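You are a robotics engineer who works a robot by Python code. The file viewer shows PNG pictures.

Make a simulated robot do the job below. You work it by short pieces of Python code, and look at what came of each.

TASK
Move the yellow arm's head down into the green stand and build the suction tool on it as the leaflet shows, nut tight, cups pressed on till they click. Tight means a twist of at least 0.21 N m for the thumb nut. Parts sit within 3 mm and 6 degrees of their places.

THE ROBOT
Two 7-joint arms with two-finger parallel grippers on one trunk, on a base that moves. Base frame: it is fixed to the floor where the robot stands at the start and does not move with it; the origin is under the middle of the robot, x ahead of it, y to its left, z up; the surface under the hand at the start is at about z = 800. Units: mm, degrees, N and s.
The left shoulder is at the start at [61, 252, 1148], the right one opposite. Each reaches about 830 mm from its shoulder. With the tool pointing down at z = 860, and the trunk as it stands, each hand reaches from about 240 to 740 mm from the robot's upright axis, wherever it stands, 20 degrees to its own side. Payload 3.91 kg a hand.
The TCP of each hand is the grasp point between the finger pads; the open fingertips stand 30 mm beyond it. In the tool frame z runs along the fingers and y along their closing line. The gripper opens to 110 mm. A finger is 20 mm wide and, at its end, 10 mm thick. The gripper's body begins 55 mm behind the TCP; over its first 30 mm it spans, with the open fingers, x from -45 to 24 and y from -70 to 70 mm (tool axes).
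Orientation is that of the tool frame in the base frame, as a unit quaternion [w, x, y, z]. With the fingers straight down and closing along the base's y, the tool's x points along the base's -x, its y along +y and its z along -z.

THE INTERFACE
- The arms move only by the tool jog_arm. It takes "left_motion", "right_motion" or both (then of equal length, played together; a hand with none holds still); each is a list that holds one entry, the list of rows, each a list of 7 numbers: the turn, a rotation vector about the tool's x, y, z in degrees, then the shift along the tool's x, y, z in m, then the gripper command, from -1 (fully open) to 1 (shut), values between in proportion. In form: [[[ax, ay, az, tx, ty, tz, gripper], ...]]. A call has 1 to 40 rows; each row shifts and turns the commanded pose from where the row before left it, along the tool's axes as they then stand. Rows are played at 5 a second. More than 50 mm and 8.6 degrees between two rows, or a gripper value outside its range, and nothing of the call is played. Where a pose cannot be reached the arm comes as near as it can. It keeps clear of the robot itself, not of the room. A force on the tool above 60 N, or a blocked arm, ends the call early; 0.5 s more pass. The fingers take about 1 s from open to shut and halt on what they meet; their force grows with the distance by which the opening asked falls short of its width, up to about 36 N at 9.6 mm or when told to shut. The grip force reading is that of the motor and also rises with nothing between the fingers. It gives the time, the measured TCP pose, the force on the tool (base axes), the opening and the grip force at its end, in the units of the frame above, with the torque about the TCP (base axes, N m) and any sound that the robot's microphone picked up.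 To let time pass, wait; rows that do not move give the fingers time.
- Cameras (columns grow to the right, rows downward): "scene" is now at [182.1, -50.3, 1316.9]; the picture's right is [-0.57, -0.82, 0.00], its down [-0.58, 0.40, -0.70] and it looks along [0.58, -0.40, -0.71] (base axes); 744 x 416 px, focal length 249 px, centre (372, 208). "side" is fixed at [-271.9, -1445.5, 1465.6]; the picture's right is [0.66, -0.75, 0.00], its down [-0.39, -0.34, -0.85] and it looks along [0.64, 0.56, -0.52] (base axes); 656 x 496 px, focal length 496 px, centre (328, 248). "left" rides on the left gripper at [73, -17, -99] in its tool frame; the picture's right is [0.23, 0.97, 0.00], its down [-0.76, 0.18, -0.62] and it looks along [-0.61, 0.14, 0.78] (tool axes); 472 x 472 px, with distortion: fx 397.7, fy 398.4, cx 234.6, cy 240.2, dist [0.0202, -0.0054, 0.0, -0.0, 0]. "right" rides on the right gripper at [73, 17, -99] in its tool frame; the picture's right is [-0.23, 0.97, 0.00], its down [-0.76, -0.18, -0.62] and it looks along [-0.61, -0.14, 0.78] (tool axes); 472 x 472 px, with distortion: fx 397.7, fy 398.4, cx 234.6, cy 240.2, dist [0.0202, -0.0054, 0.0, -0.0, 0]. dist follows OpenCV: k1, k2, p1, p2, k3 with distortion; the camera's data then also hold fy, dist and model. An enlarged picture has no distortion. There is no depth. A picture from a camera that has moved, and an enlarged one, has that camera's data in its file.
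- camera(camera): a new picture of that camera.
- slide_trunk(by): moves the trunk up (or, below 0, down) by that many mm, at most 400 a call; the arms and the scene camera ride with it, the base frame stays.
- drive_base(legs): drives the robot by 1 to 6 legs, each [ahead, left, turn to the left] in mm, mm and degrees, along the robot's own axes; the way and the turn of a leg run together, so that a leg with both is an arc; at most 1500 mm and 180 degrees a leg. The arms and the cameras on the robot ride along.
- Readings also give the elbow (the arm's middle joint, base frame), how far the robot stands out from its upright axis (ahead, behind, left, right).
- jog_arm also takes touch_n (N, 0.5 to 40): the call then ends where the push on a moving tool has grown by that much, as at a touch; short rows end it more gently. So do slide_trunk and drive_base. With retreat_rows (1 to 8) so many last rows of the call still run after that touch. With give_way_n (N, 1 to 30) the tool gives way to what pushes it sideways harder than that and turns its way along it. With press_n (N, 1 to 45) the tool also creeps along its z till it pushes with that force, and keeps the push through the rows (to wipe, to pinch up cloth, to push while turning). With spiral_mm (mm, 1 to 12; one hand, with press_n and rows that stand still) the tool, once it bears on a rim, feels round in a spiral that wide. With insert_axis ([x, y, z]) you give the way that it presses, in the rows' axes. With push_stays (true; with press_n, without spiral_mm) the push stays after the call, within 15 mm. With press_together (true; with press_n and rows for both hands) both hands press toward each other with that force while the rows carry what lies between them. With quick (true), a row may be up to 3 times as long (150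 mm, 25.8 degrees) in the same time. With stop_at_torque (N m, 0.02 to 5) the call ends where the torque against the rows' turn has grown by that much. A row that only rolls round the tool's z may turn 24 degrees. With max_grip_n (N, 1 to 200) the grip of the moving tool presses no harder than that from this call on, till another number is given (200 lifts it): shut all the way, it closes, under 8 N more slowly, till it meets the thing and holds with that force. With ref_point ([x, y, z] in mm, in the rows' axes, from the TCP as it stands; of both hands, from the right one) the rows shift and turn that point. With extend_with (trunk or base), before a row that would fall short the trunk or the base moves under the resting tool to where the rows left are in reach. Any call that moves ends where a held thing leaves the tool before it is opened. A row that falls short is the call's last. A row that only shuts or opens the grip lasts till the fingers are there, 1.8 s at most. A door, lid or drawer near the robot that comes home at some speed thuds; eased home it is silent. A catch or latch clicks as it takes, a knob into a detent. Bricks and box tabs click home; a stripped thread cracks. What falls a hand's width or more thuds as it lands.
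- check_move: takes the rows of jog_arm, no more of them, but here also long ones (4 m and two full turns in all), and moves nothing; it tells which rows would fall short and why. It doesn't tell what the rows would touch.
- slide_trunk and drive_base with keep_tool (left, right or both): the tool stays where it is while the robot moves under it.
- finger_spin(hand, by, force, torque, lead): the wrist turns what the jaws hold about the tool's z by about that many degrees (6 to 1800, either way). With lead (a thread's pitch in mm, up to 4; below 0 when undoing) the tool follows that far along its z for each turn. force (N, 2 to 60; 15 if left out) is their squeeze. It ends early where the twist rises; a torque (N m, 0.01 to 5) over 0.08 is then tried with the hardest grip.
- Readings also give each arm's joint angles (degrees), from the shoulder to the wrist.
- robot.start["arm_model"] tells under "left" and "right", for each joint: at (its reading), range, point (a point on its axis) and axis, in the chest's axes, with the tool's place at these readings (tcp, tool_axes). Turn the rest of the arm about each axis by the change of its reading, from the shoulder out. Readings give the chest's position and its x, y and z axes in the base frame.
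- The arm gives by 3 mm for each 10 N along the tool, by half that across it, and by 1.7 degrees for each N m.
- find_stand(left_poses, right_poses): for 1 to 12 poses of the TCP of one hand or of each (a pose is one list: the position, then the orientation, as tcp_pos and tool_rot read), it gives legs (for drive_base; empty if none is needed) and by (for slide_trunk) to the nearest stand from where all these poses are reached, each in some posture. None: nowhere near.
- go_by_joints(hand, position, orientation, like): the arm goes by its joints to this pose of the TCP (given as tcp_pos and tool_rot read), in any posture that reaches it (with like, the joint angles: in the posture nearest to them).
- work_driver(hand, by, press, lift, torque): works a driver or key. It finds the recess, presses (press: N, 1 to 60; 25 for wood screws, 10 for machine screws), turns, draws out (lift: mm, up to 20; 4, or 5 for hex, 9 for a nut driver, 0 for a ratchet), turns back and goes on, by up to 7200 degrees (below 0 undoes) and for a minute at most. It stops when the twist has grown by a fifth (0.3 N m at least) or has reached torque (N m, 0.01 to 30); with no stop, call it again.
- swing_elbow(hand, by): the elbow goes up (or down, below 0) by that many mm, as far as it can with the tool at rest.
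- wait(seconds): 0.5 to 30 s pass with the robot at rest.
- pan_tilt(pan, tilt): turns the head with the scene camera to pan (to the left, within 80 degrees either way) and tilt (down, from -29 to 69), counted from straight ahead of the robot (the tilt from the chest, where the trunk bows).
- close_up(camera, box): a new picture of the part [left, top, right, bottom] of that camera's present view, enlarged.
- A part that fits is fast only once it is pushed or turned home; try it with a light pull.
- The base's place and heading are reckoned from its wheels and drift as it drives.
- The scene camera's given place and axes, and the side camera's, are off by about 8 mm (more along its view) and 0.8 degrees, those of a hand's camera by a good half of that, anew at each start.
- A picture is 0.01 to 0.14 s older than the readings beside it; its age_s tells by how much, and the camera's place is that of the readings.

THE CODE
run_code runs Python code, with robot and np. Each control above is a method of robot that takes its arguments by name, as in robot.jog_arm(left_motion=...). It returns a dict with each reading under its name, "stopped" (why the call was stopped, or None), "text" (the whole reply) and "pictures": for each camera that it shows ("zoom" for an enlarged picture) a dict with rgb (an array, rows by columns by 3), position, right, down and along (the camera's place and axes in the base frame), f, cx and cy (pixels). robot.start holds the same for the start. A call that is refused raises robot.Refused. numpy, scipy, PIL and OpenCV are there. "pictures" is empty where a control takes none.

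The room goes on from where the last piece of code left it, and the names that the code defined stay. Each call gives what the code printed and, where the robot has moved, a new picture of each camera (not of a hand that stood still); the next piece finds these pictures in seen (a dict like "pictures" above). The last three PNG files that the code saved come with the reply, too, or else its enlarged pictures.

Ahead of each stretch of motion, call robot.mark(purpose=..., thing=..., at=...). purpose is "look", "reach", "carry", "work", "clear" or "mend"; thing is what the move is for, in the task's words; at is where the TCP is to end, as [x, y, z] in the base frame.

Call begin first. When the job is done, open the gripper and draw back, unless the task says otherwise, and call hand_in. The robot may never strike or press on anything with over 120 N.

Request:
begin()

```text
The code runs in /workdir/runs/start0.
clock: 0.0
left_tcp_pos: [473.1, -29.3, 1083.8]
left_tool_rot: [0.0, -0.001, 1.0, 0.0]
left_contact_force: [0.0, -0.7, -0.6]
left_ft_torque: [0.0, 0.02, -0.01]
left_opening: 110.1
left_grip_force: 0.1
left_joint angles: [137.8, 6.7, -96.6, 84.5, -67.8, 88.5, -103.7]
left_elbow: [374.0, 260.3, 1272.2]
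right_tcp_pos: [400.9, -443.4, 1064.5]
right_tool_rot: [0.0, 0.001, 1.0, 0.001]
right_contact_force: [-0.3, -0.3, -0.1]
right_ft_torque: [0.0, -0.01, 0.02]
right_opening: 110.0
right_grip_force: 0.1
right_joint angles: [14.1, 111.2, 16.6, 112.8, 110.7, -85.7, 27.2]
right_elbow: [115.0, -560.1, 1266.8]
trunk travel left (down, up): [-410.0, 104.0]
robot x, y, heading: [1.2, 0.7, 0.2]
stands out: [517.0, 287.0, 323.0, 636.0]
chest position: [43.2, 0.3, 1156.6]
chest axes: [[0.9008, 0.0, -0.4343], [0.0, 1.0, 0.0], [0.4343, 0.0, 0.9008]]
head pan, tilt: [-34.7, 45.2]
at 0 s; pictures: scene, right, left, side
```

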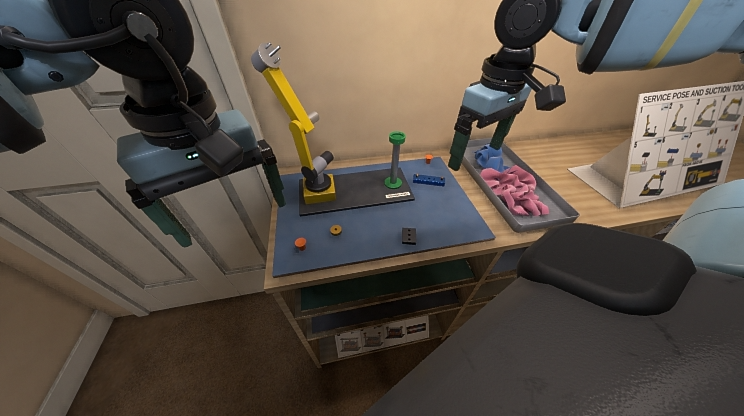

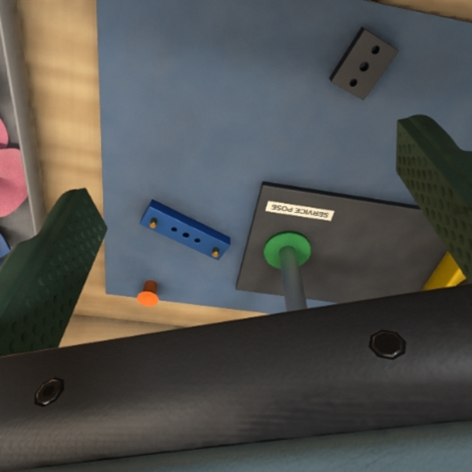

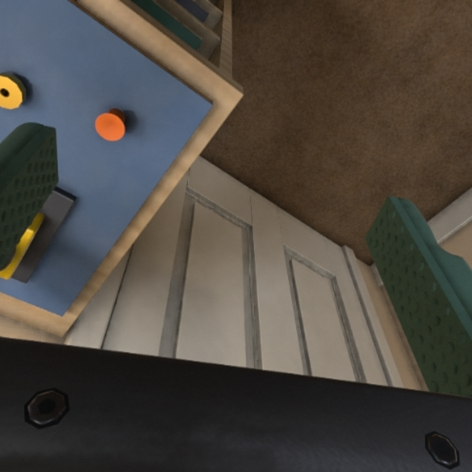

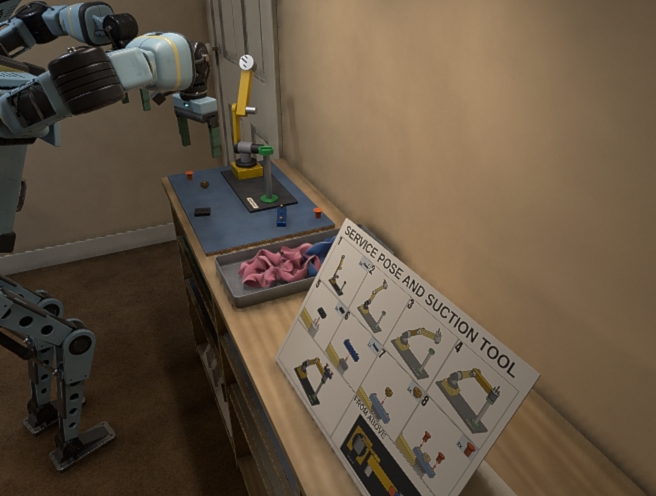

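```python
from PIL import Image
import json
def save(p,name,scale=1):
    im=Image.fromarray(np.asarray(p['rgb']).astype(np.uint8))
    if scale!=1: im=im.resize((int(im.width*scale),int(im.height*scale)),Image.LANCZOS)
    im.save(name)
r=robot.close_up(camera='side',box=[270,210,550,496]); print(r['text']); p=r['pictures']['zoom']; print({k:v for k,v in p.items() if k!='rgb'}, p['rgb'].shape)
save(p,'a.png')
r=robot.close_up(camera='scene',box=[610,75,744,215]); save(r['pictures']['zoom'],'b.png')
r=robot.close_up(camera='scene',box=[230,30,490,280]); save(r['pictures']['zoom'],'c.png')
print(robot.start.keys()); print(robot.start['arm_model'])
```

```text
1.73 times; it has an f, cx and cy of its own
{'position': array([ -271.9, -1445.5,  1465.6]), 'right': array([ 0.6573, -0.7536,  0.    ]), 'down': array([-0.3912, -0.3412, -0.8547]), 'along': array([ 0.6441,  0.5619, -0.5191]), 'f': 860.9, 'cx': 185.8, 'cy': 65.9, 'age_s': 0.021} (496, 656, 3)
dict_keys(['stopped', 'text', 'clock', 'left_tcp_pos', 'left_tool_rot', 'left_contact_force', 'left_ft_torque', 'left_opening', 'left_grip_force', 'left_joint angles', 'left_elbow', 'right_tcp_pos', 'right_tool_rot', 'right_contact_force', 'right_ft_torque', 'right_opening', 'right_grip_force', 'right_joint angles', 'right_elbow', 'trunk travel left (down, up)', 'robot x, y, heading', 'stands out', 'chest position', 'chest axes', 'head pan, tilt', 'pictures', 'arm_model'])
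{'left': {'at': [137.8, 6.72, -96.57, 84.5, -67.84, 88.48, -103.71], 'range': [[-66.0, 170.0], [-23.0, 147.0], [-147.0, 147.0], [2.0, 144.0], [-164.0, 164.0], [-115.0, 115.0], [-172.0, 172.0]], 'point': [[20.0, 182.0, 0.0], [20.0, 252.0, 0.0], [86.6, 263.7, 73.5], [246.9, 261.3, 245.1], [288.6, 172.2, 274.9], [335.8, -30.6, 291.6], [359.7, -30.6, 242.0]], 'axis': [[0.0, -1.0, 0.0], [-0.7408, 0.0, 0.6717], [-0.6671, -0.117, -0.7357], [0.727, 0.1136, -0.6772], [-0.2259, 0.9709, -0.0797], [0.8748, 0.2382, 0.422], [-0.4345, 0.0002, 0.9007]], 'slides': [False, False, False, False, False, False, False], 'tcp': [418.3, -30.6, 120.4], 'tool_axes': [[-0.9007, -0.0013, -0.4345], [-0.001, 1.0, -0.0008], [0.4345, -0.0002, -0.9007]]}, 'right': {'at': [14.11, 111.16, 16.59, 112.76, 110.68, -85.71, 27.21], 'range': [[-66.0, 170.0], [-23.0, 147.0], [-147.0, 147.0], [2.0, 144.0], [-164.0, 164.0], [-115.0, 115.0], [-172.0, 172.0]], 'point': [[20.0, -182.0, 0.0], [20.0, -252.0, 0.0], [11.2, -345.1, 35.0], [16.6, -559.3, 131.3], [106.0, -539.1, 177.9], [279.6, -443.8, 244.4], [303.5, -443.8, 194.9]], 'axis': [[0.0, -1.0, 0.0], [-0.9698, 0.0, -0.2439], [-0.088, -0.9326, 0.3501], [-0.4948, 0.346, 0.7972], [0.8313, 0.4559, 0.3181], [0.4117, -0.8894, 0.1986], [0.4347, 0.0001, -0.9006]], 'slides': [False, False, False, False, False, False, False], 'tcp': [362.2, -443.8, 73.3], 'tool_axes': [[-0.9006, 0.0001, -0.4347], [0.0, 1.0, 0.0001], [0.4347, 0.0001, -0.9006]]}}
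at 0 s; pictures: a.png, b.png, c.png
```

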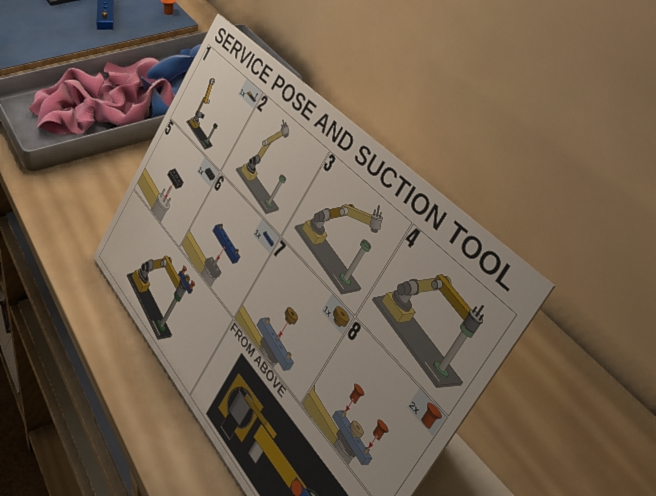

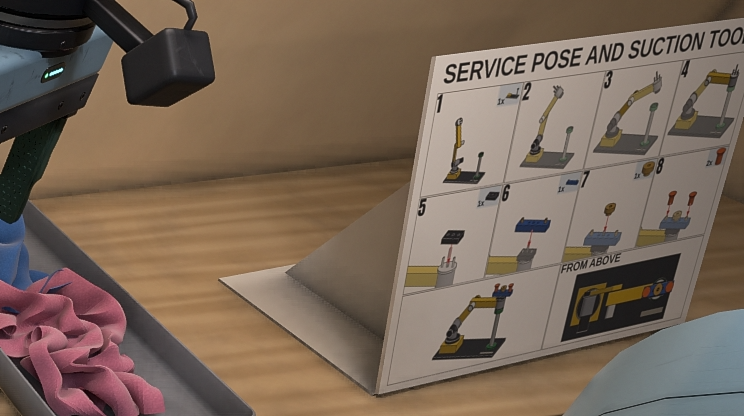

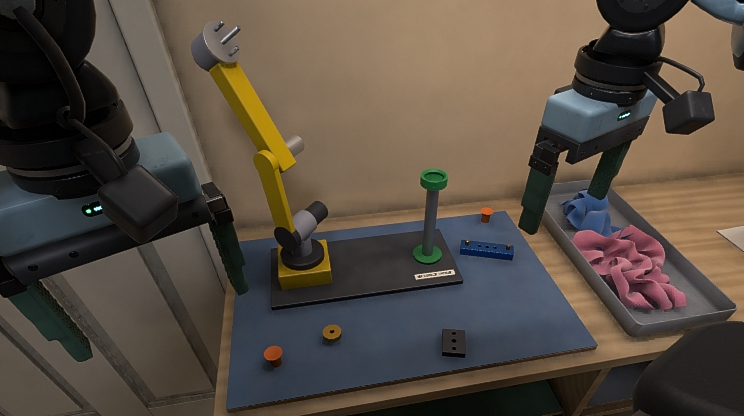

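```python
def zoom(cam,box,name=None,scale=1):
    r=robot.close_up(camera=cam,box=box); p=r['pictures']['zoom']
    if name: save(p,name,scale)
    return p
zoom('scene',[635,100,700,140],'a.png',1.6)
zoom('scene',[680,95,744,135],'b.png',1.6)
zoom('scene',[625,135,690,175],'c.png',1.6)
```

```text
at 0 s; pictures: a.png, b.png, c.png
```

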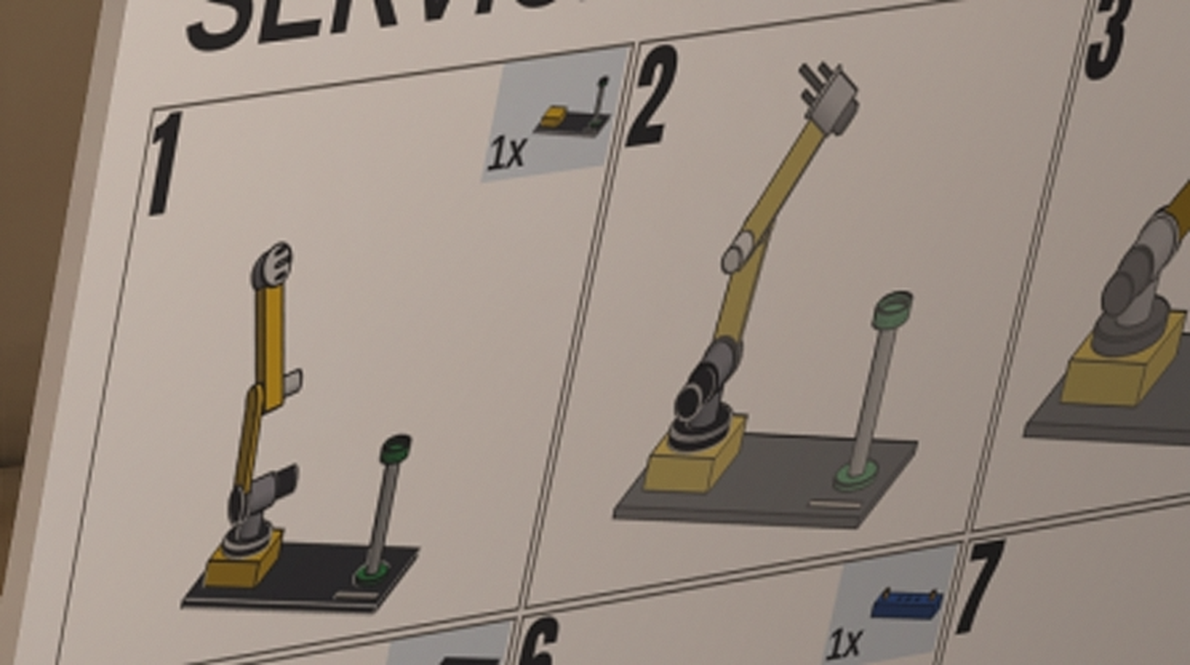

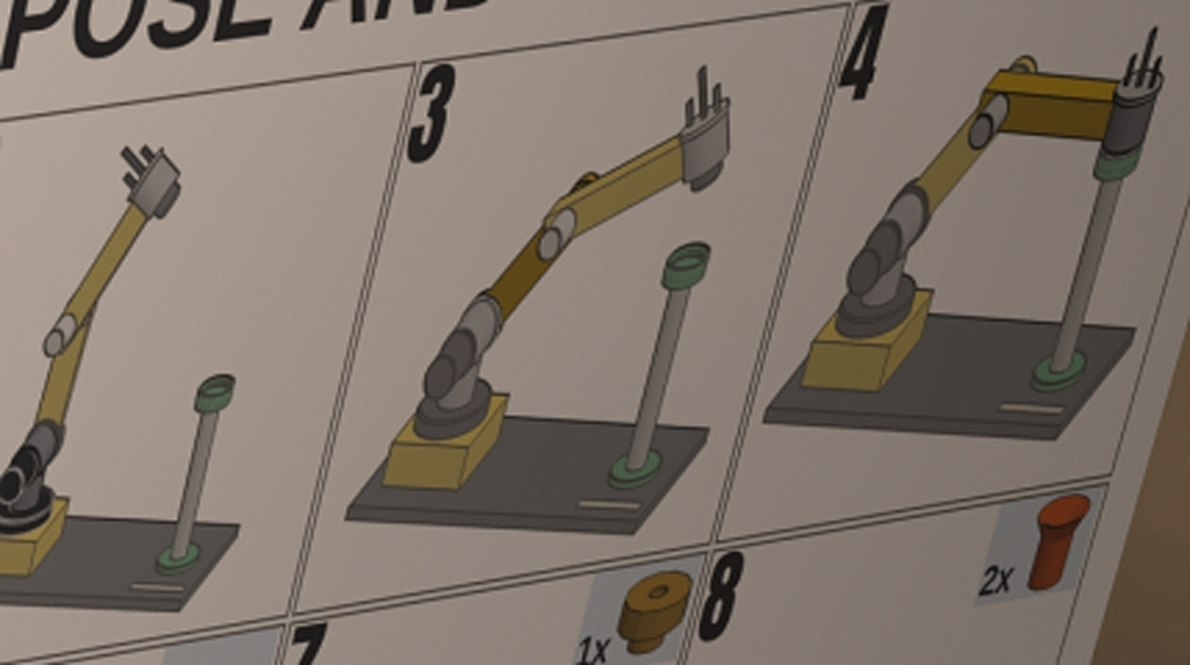

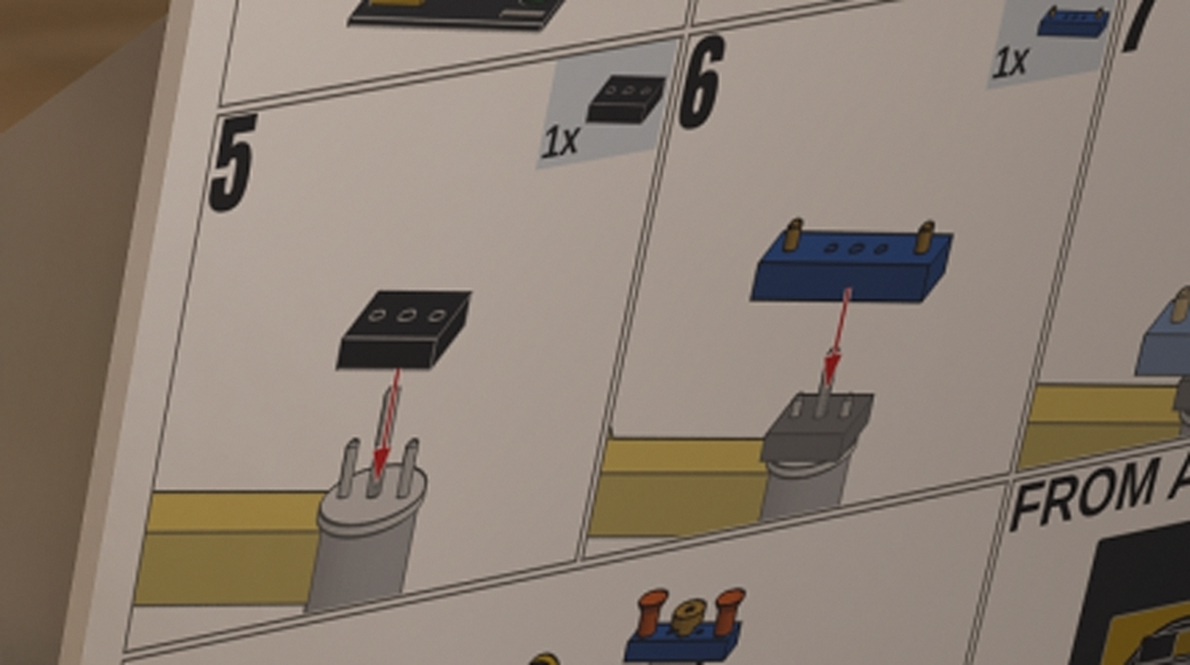

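```python
zoom('scene',[675,125,744,165],'a.png',1.6)
zoom('scene',[670,157,735,197],'b.png',1.6)
zoom('scene',[620,163,685,203],'c.png',1.6)
```

```text
at 0 s; pictures: a.png, b.png, c.png
```

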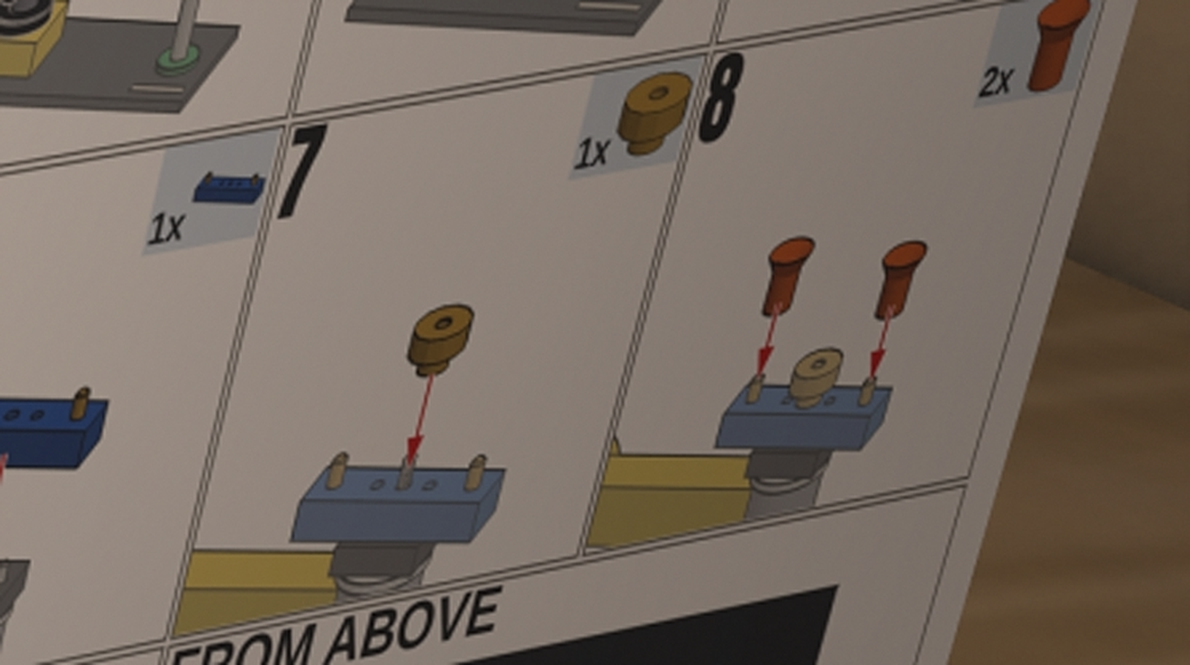

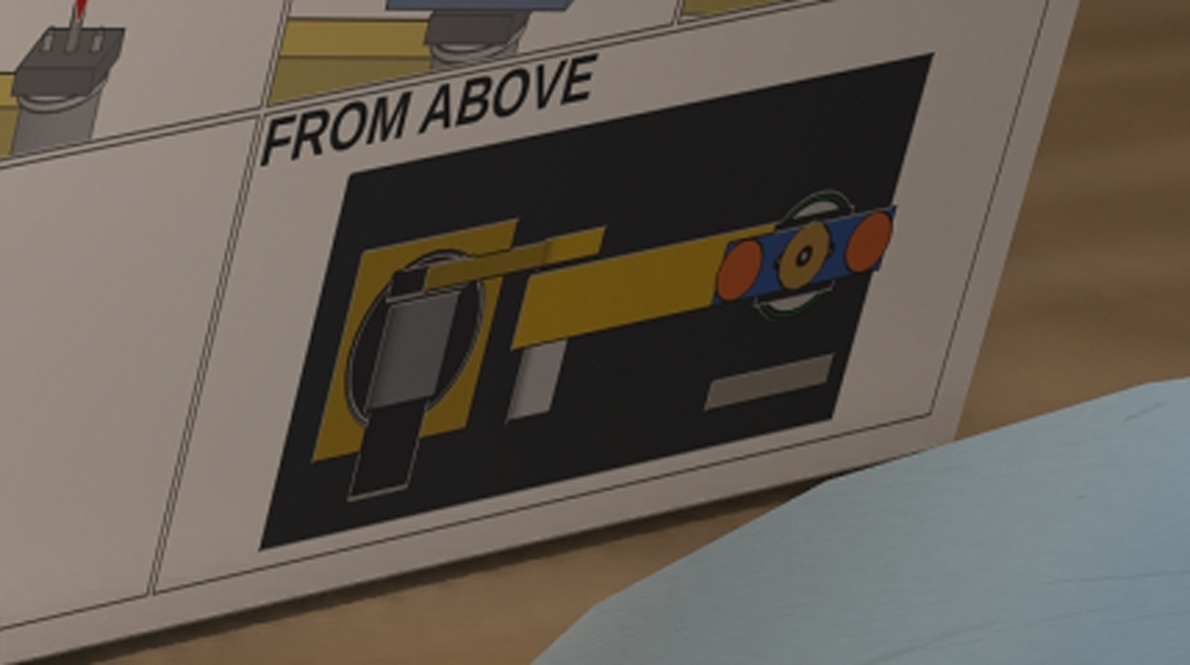

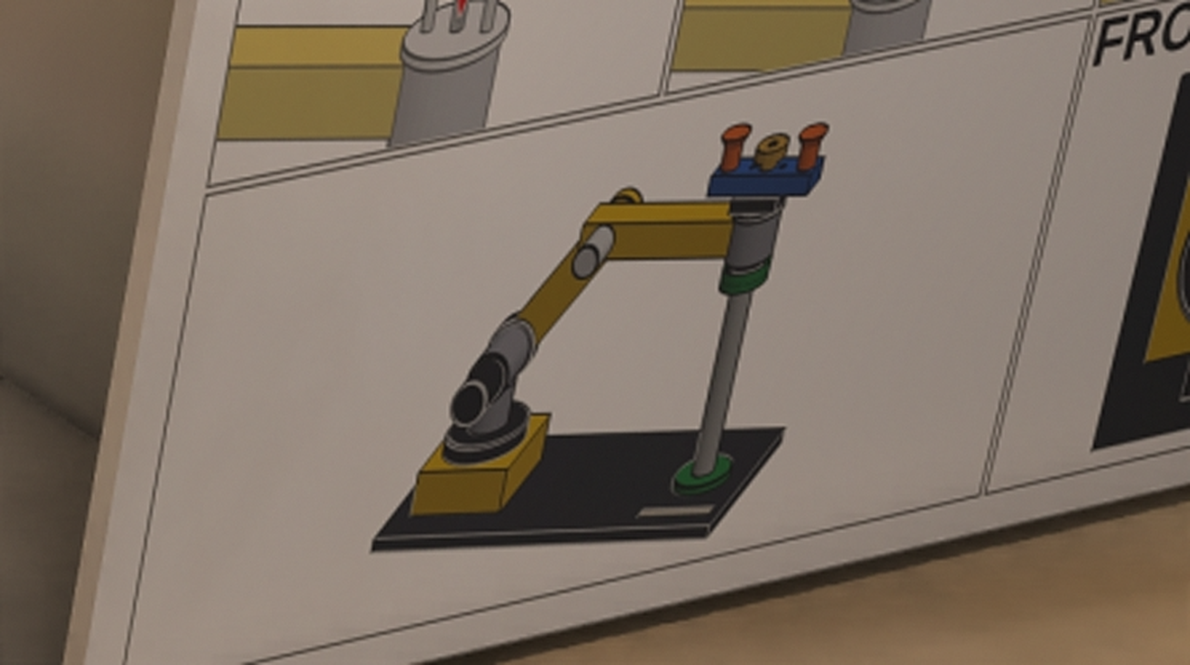

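```python
zoom('side',[300,230,410,340],'a.png',1.6)
zoom('side',[385,310,510,440],'b.png',1.6)
zoom('side',[335,375,485,496],'c.png',1.6)
```

```text
at 0 s; pictures: a.png, b.png, c.png
```

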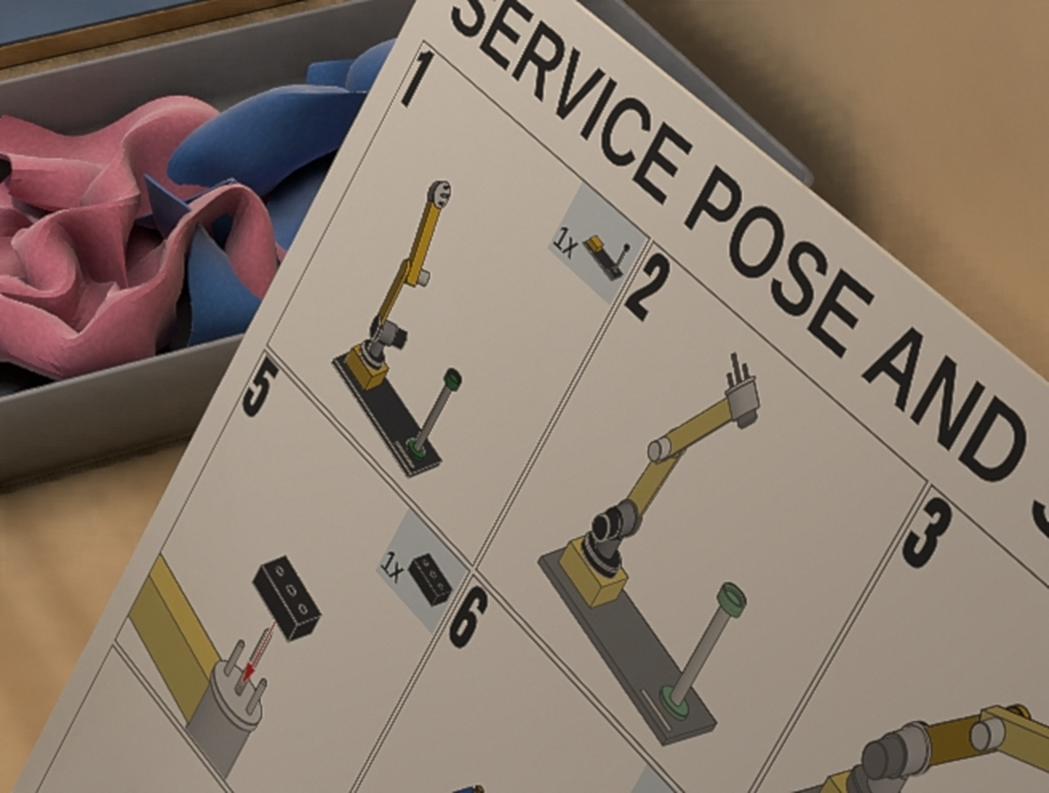

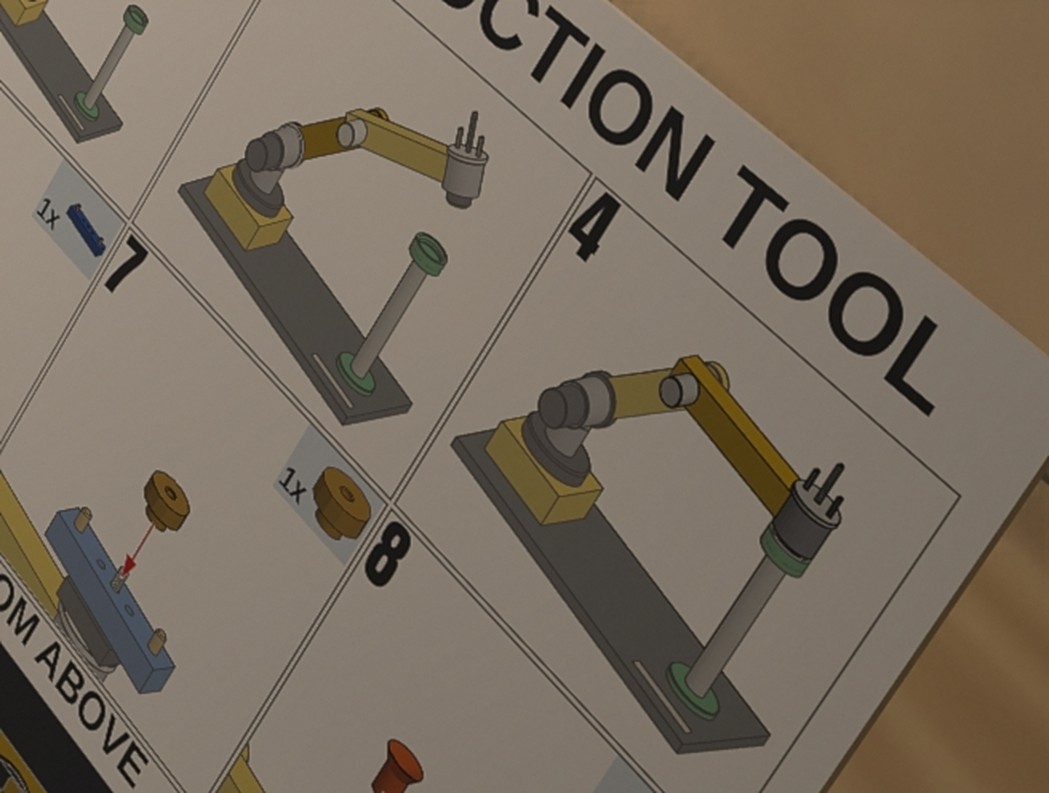

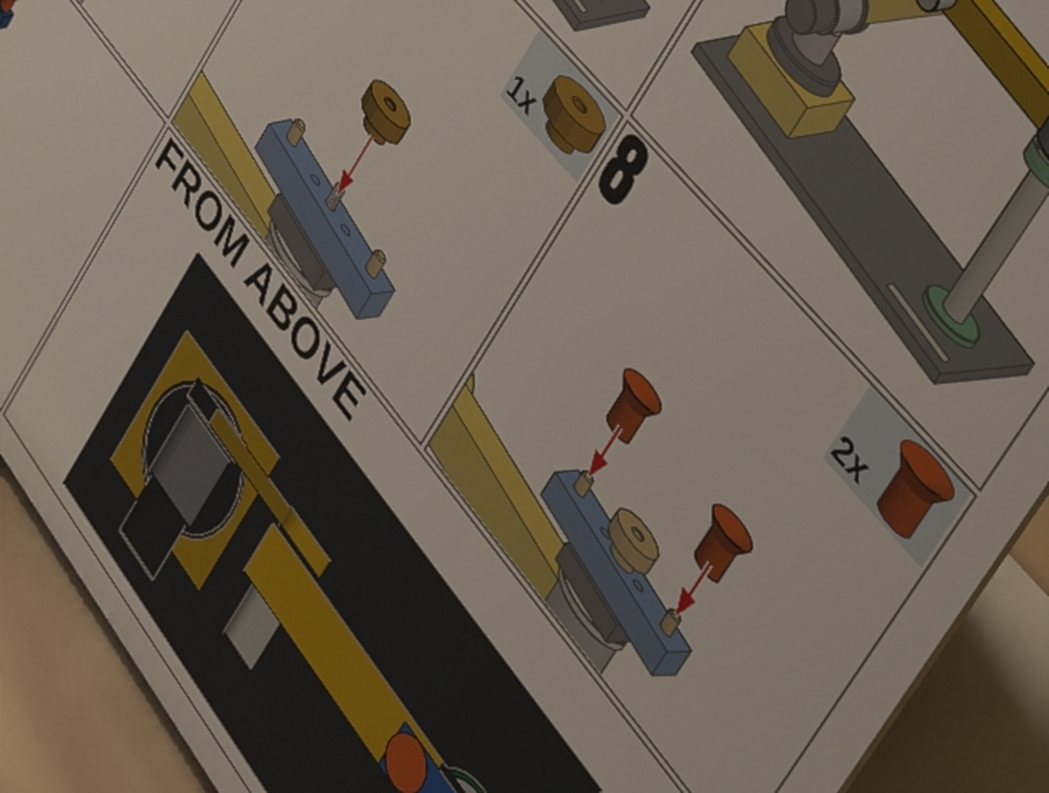

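```python
Z={}
Z['s_arm']=zoom('scene',[215,35,385,215],'a.png',2)
Z['d_arm']=zoom('side',[190,45,320,215],'b.png',2)
Z['d_parts']=zoom('side',[170,130,340,260],'c.png',2)
for k in Z: print(k,{a:b for a,b in Z[k].items() if a!='rgb'})
```

```text
s_arm {'position': array([ 182.1,  -50.3, 1316.9]), 'right': array([-0.5686, -0.8226,  0.    ]), 'down': array([-0.5838,  0.4035, -0.7045]), 'along': array([ 0.5795, -0.4005, -0.7097]), 'f': 576.3, 'cx': 538.4, 'cy': 399.8, 'age_s': 0.021}
d_arm {'position': array([ -271.9, -1445.5,  1465.6]), 'right': array([ 0.6573, -0.7536,  0.    ]), 'down': array([-0.3912, -0.3412, -0.8547]), 'along': array([ 0.6441,  0.5619, -0.5191]), 'f': 1448.3, 'cx': 541.0, 'cy': 592.3, 'age_s': 0.021}
d_parts {'position': array([ -271.9, -1445.5,  1465.6]), 'right': array([ 0.6573, -0.7536,  0.    ]), 'down': array([-0.3912, -0.3412, -0.8547]), 'along': array([ 0.6441,  0.5619, -0.5191]), 'f': 1893.9, 'cx': 606.5, 'cy': 450.2, 'age_s': 0.021}
at 0 s; pictures: a.png, b.png, c.png
```

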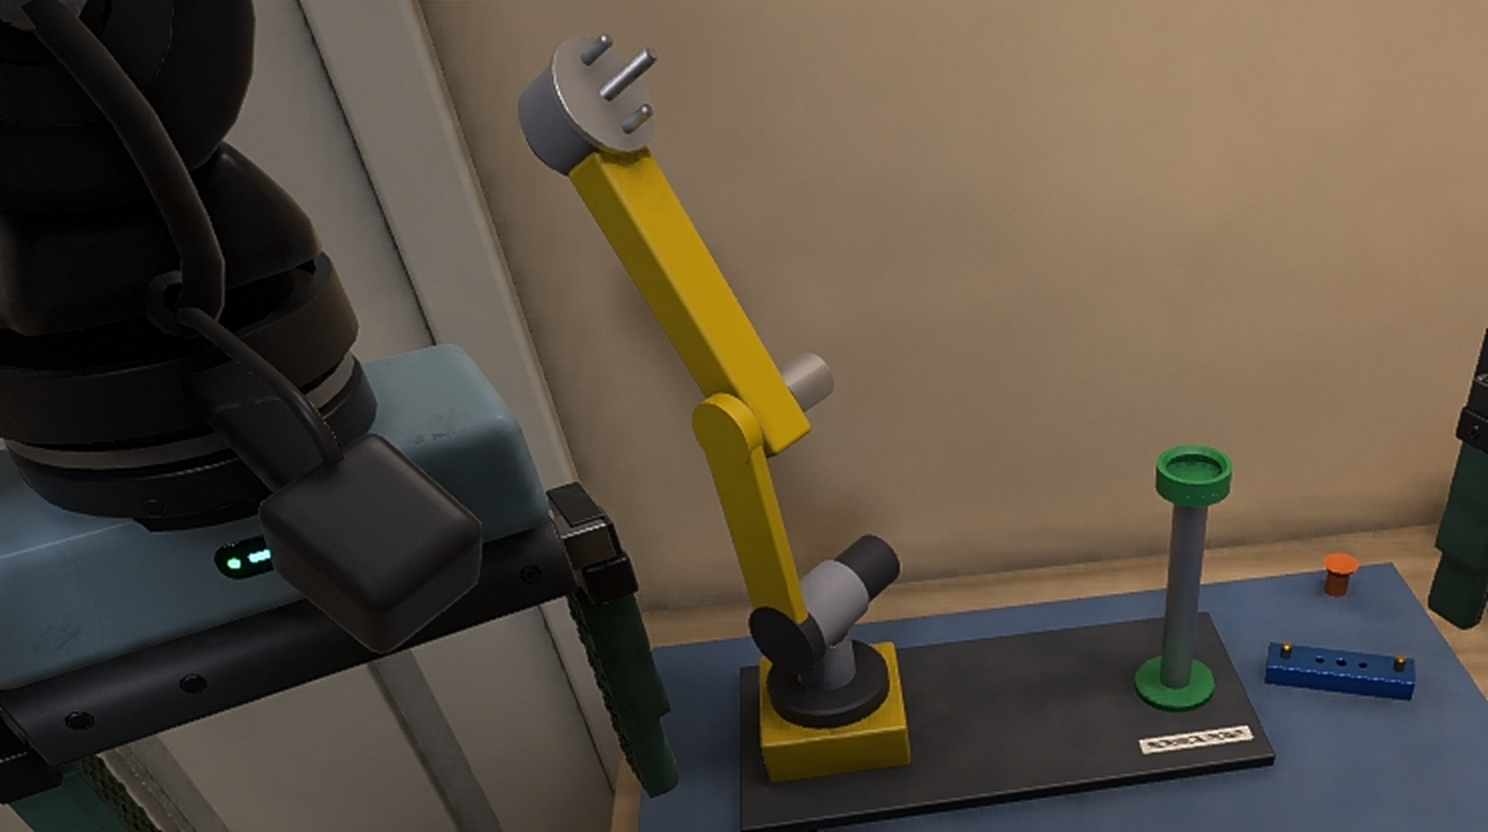

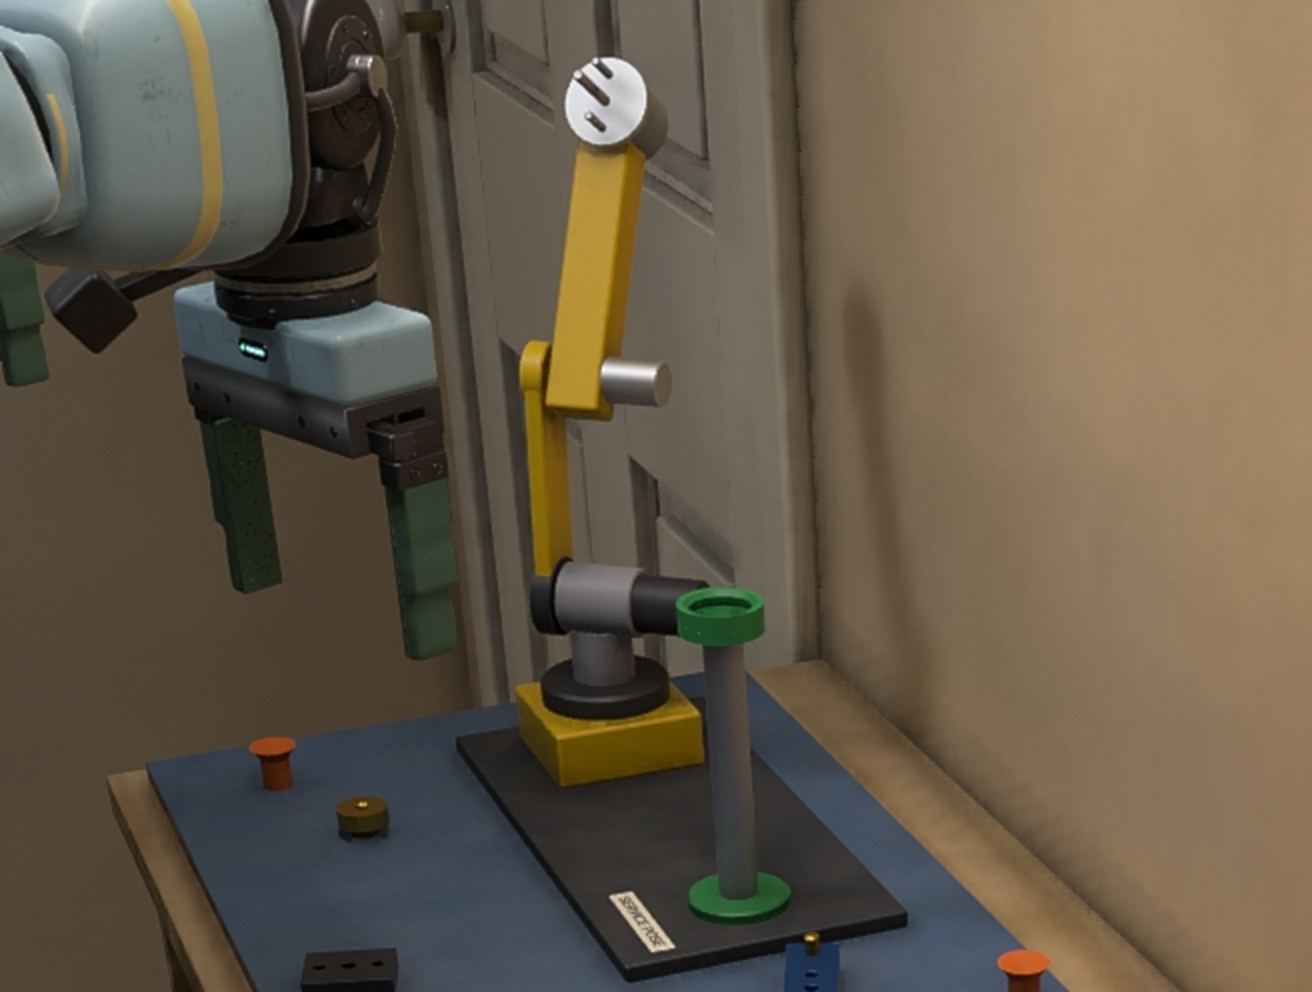

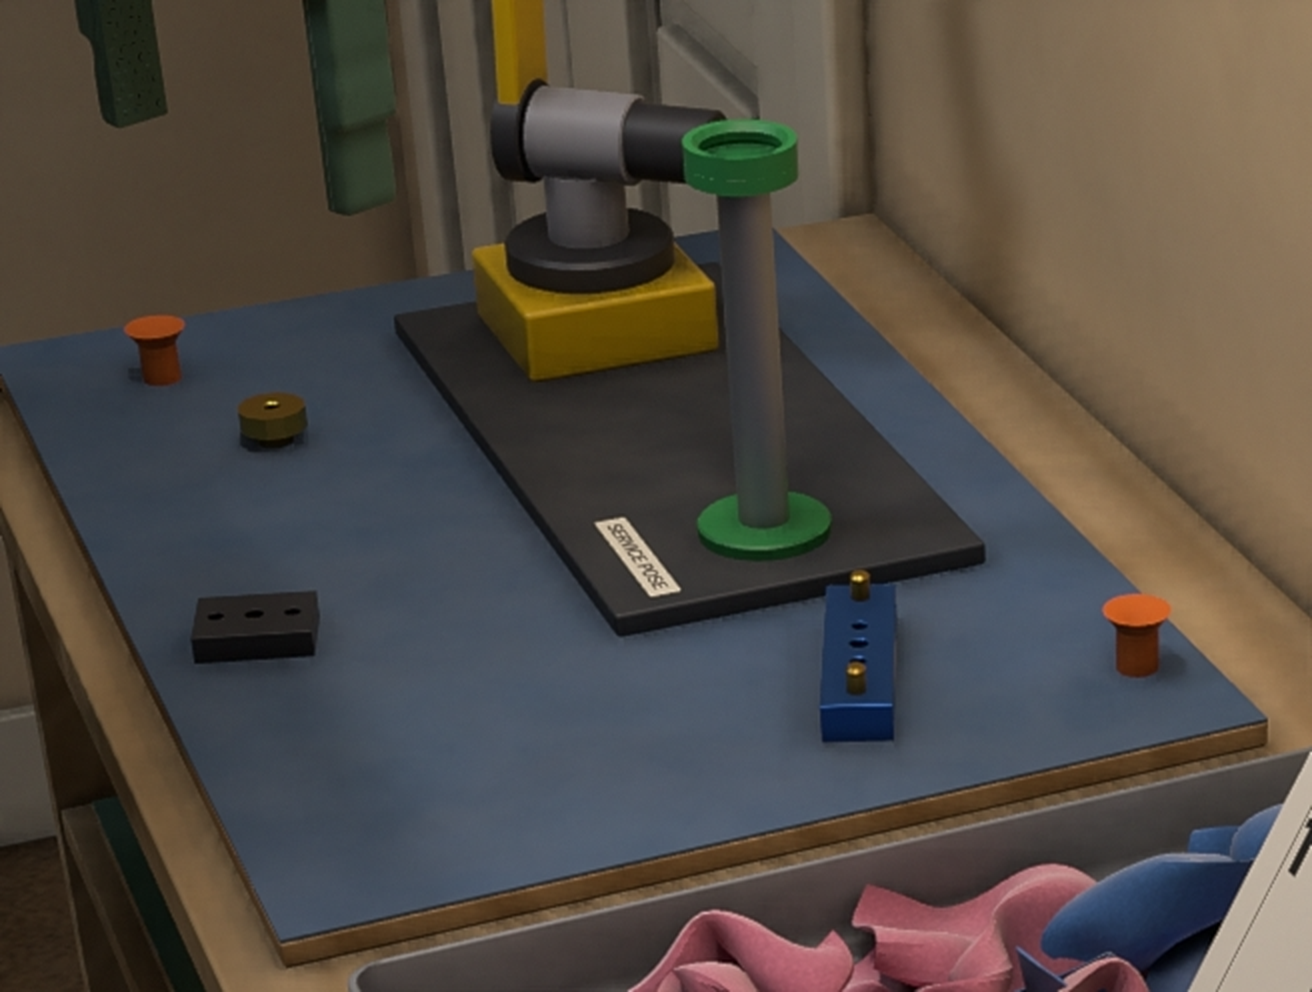

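```python
Z['r_all']=zoom('right',[90,0,472,330],'a.png',2.5)
Z['l_all']=zoom('left',[0,40,260,340],'b.png',2.5)
Z['s_parts']=zoom('scene',[262,140,502,285],'c.png',2)
for k in ['r_all','l_all','s_parts']: print(k,{a:b for a,b in Z[k].items() if a!='rgb'})
```

```text
r_all {'position': array([ 326.5, -427.5, 1163.8]), 'right': array([ 2.283e-01,  9.736e-01, -3.000e-04]), 'down': array([ 0.7621, -0.1785,  0.6225]), 'along': array([ 0.606 , -0.1424, -0.7826]), 'f': 494.2, 'cx': 179.0, 'cy': 296.5, 'age_s': 0.032}
l_all {'position': array([ 399.2,  -47.7, 1182.5]), 'right': array([-0.2286,  0.9735, -0.0011]), 'down': array([0.7611, 0.1794, 0.6232]), 'along': array([ 0.6069,  0.1417, -0.7821]), 'f': 629.1, 'cx': 377.5, 'cy': 314.5, 'age_s': 0.042}
s_parts {'position': array([ 182.1,  -50.3, 1316.9]), 'right': array([-0.5686, -0.8226,  0.    ]), 'down': array([-0.5838,  0.4035, -0.7045]), 'along': array([ 0.5795, -0.4005, -0.7097]), 'f': 715.4, 'cx': 343.3, 'cy': 195.1, 'age_s': 0.021}
at 0 s; pictures: a.png, b.png, c.png
```

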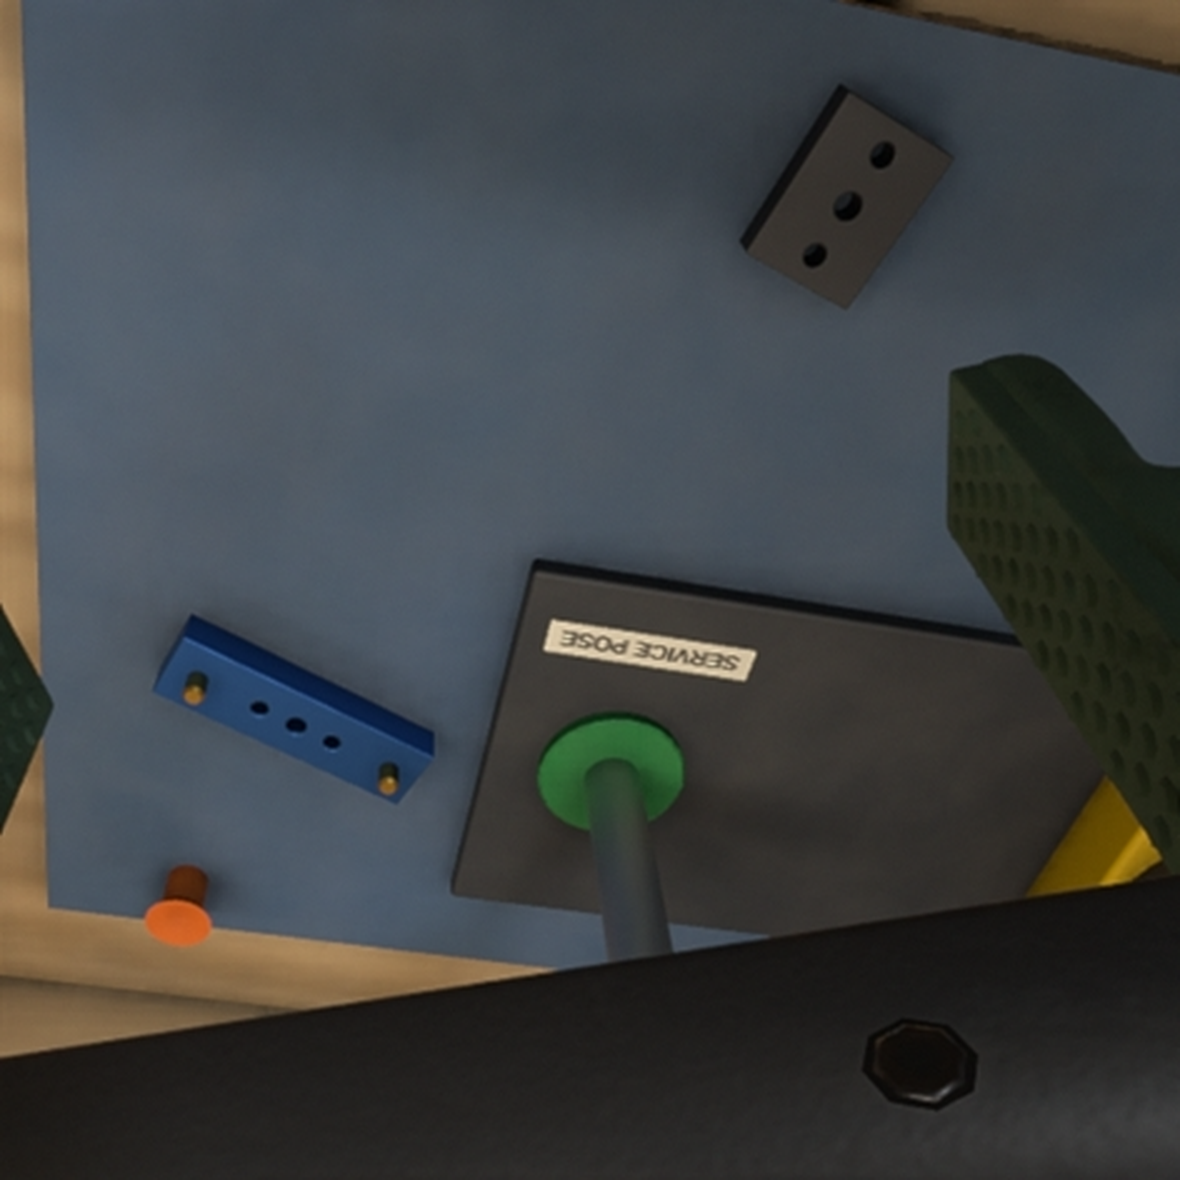

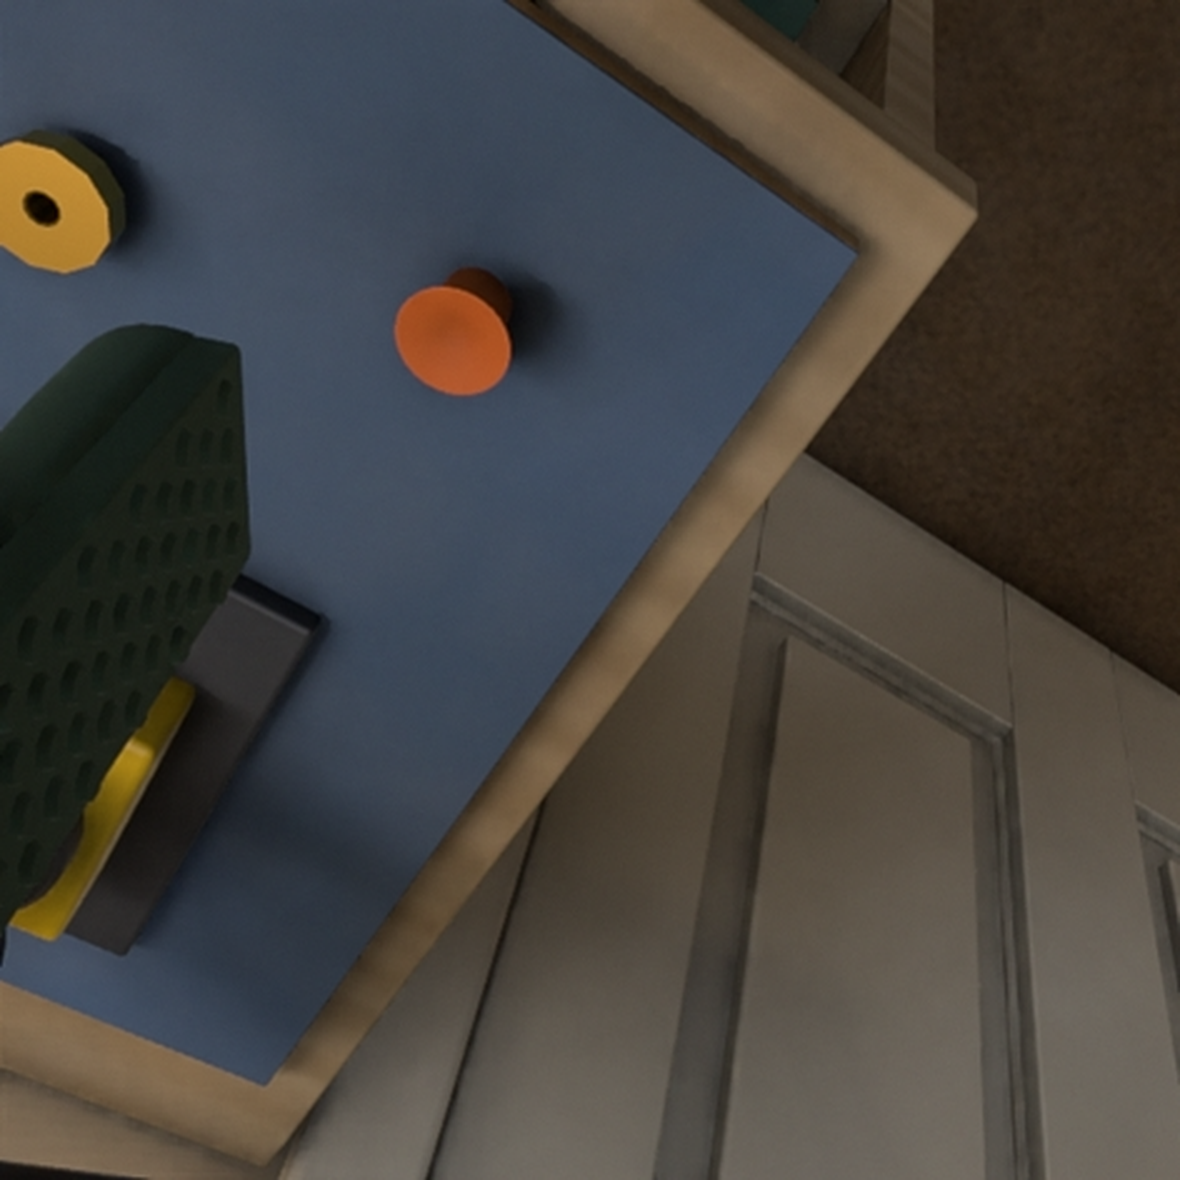

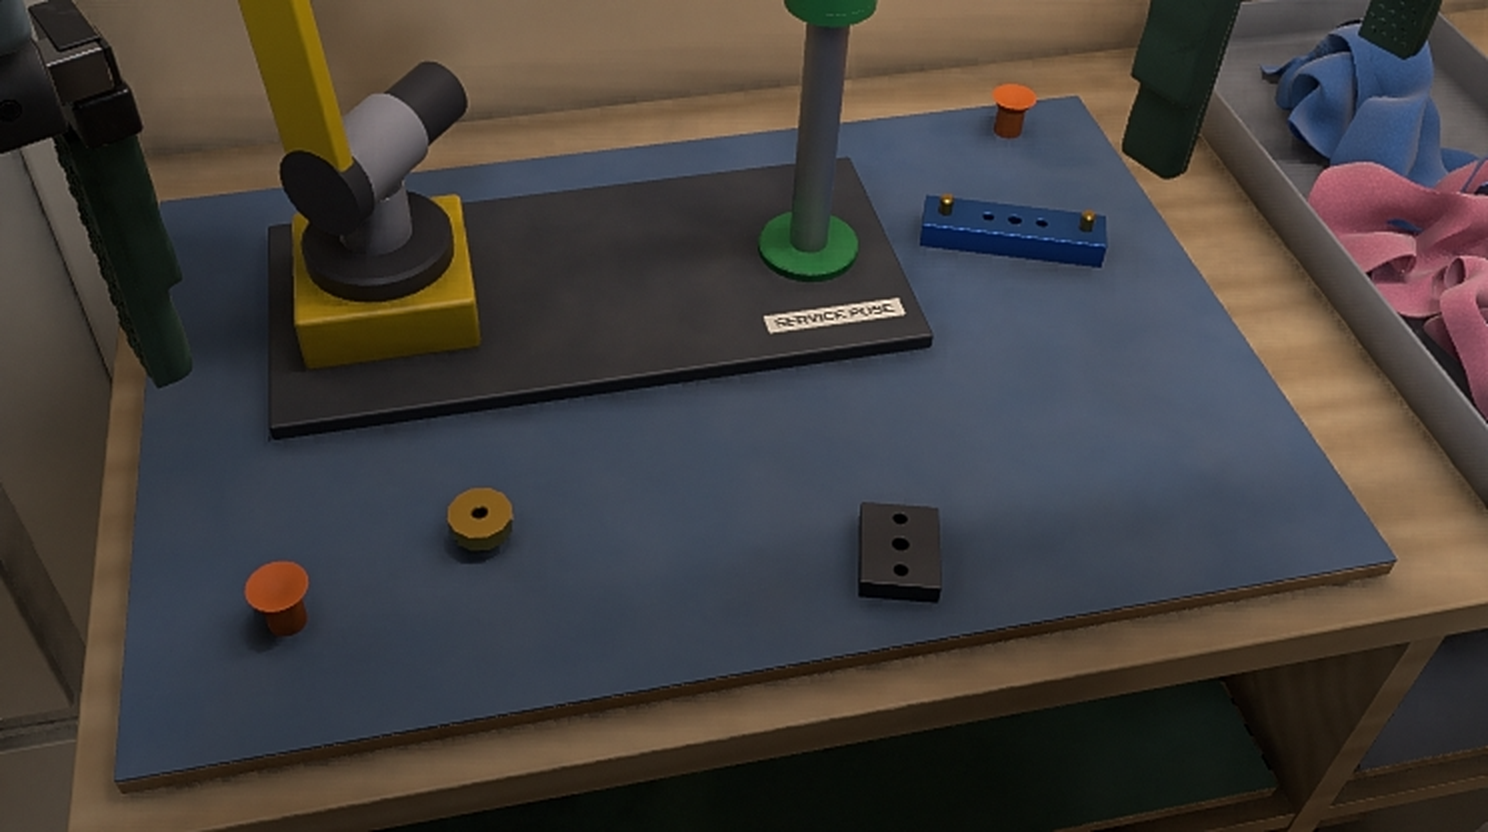

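```python
Z['r_f1']=zoom('right',[0,160,160,320],None)
Z['r_f2']=zoom('right',[340,90,472,222],None)
Z['l_f1']=zoom('left',[0,100,130,230],None)
Z['l_f2']=zoom('left',[330,170,472,312],None)
def tile(keys,name,scale=1.5,cols=2):
    ims=[Image.fromarray(np.asarray(Z[k]['rgb']).astype(np.uint8)) for k in keys]
    ims=[i.resize((int(i.width*scale),int(i.height*scale)),Image.LANCZOS) for i in ims]
    w=max(i.width for i in ims);h=max(i.height for i in ims)
    rows=(len(ims)+cols-1)//cols
    T=Image.new('RGB',(w*cols,h*rows))
    for n,i in enumerate(ims): T.paste(i,((n%cols)*w,(n//cols)*h))
    T=T.point(lambda v:int(255*(v/255)**0.65))
    T.save(name)
tile(['r_f1','r_f2'],'a.png',1.5)
tile(['l_f1','l_f2'],'b.png',1.5)
Z['s_head']=zoom('scene',[235,35,345,135],'c.png',2)
for k in ['scene','left','right','side']: print(k,{a:b for a,b in robot.start['pictures'][k].items() if a!='rgb'})
```

```text
scene {'position': array([ 182.1,  -50.3, 1316.9]), 'right': array([-0.5686, -0.8226,  0.    ]), 'down': array([-0.5838,  0.4035, -0.7045]), 'along': array([ 0.5795, -0.4005, -0.7097]), 'f': 249.3, 'cx': 372.0, 'cy': 208.0, 'age_s': 0.021}
left {'position': array([ 399.2,  -47.7, 1182.5]), 'right': array([-0.2286,  0.9735, -0.0011]), 'down': array([0.7611, 0.1794, 0.6232]), 'along': array([ 0.6069,  0.1417, -0.7821]), 'f': 397.7, 'cx': 234.6, 'cy': 240.2, 'fy': 398.4, 'dist': array([ 0.0202, -0.0054,  0.    , -0.    ,  0.    ]), 'model': 'radial', 'age_s': 0.042}
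right {'position': array([ 326.5, -427.5, 1163.8]), 'right': array([ 2.283e-01,  9.736e-01, -3.000e-04]), 'down': array([ 0.7621, -0.1785,  0.6225]), 'along': array([ 0.606 , -0.1424, -0.7826]), 'f': 397.7, 'cx': 234.6, 'cy': 240.2, 'fy': 398.4, 'dist': array([ 0.0202, -0.0054,  0.    , -0.    ,  0.    ]), 'model': 'radial', 'age_s': 0.032}
side {'position': array([ -271.9, -1445.5,  1465.6]), 'right': array([ 0.6573, -0.7536,  0.    ]), 'down': array([-0.3912, -0.3412, -0.8547]), 'along': array([ 0.6441,  0.5619, -0.5191]), 'f': 496.4, 'cx': 328.0, 'cy': 248.0, 'age_s': 0.021}
at 0 s; pictures: a.png, b.png, c.png
```

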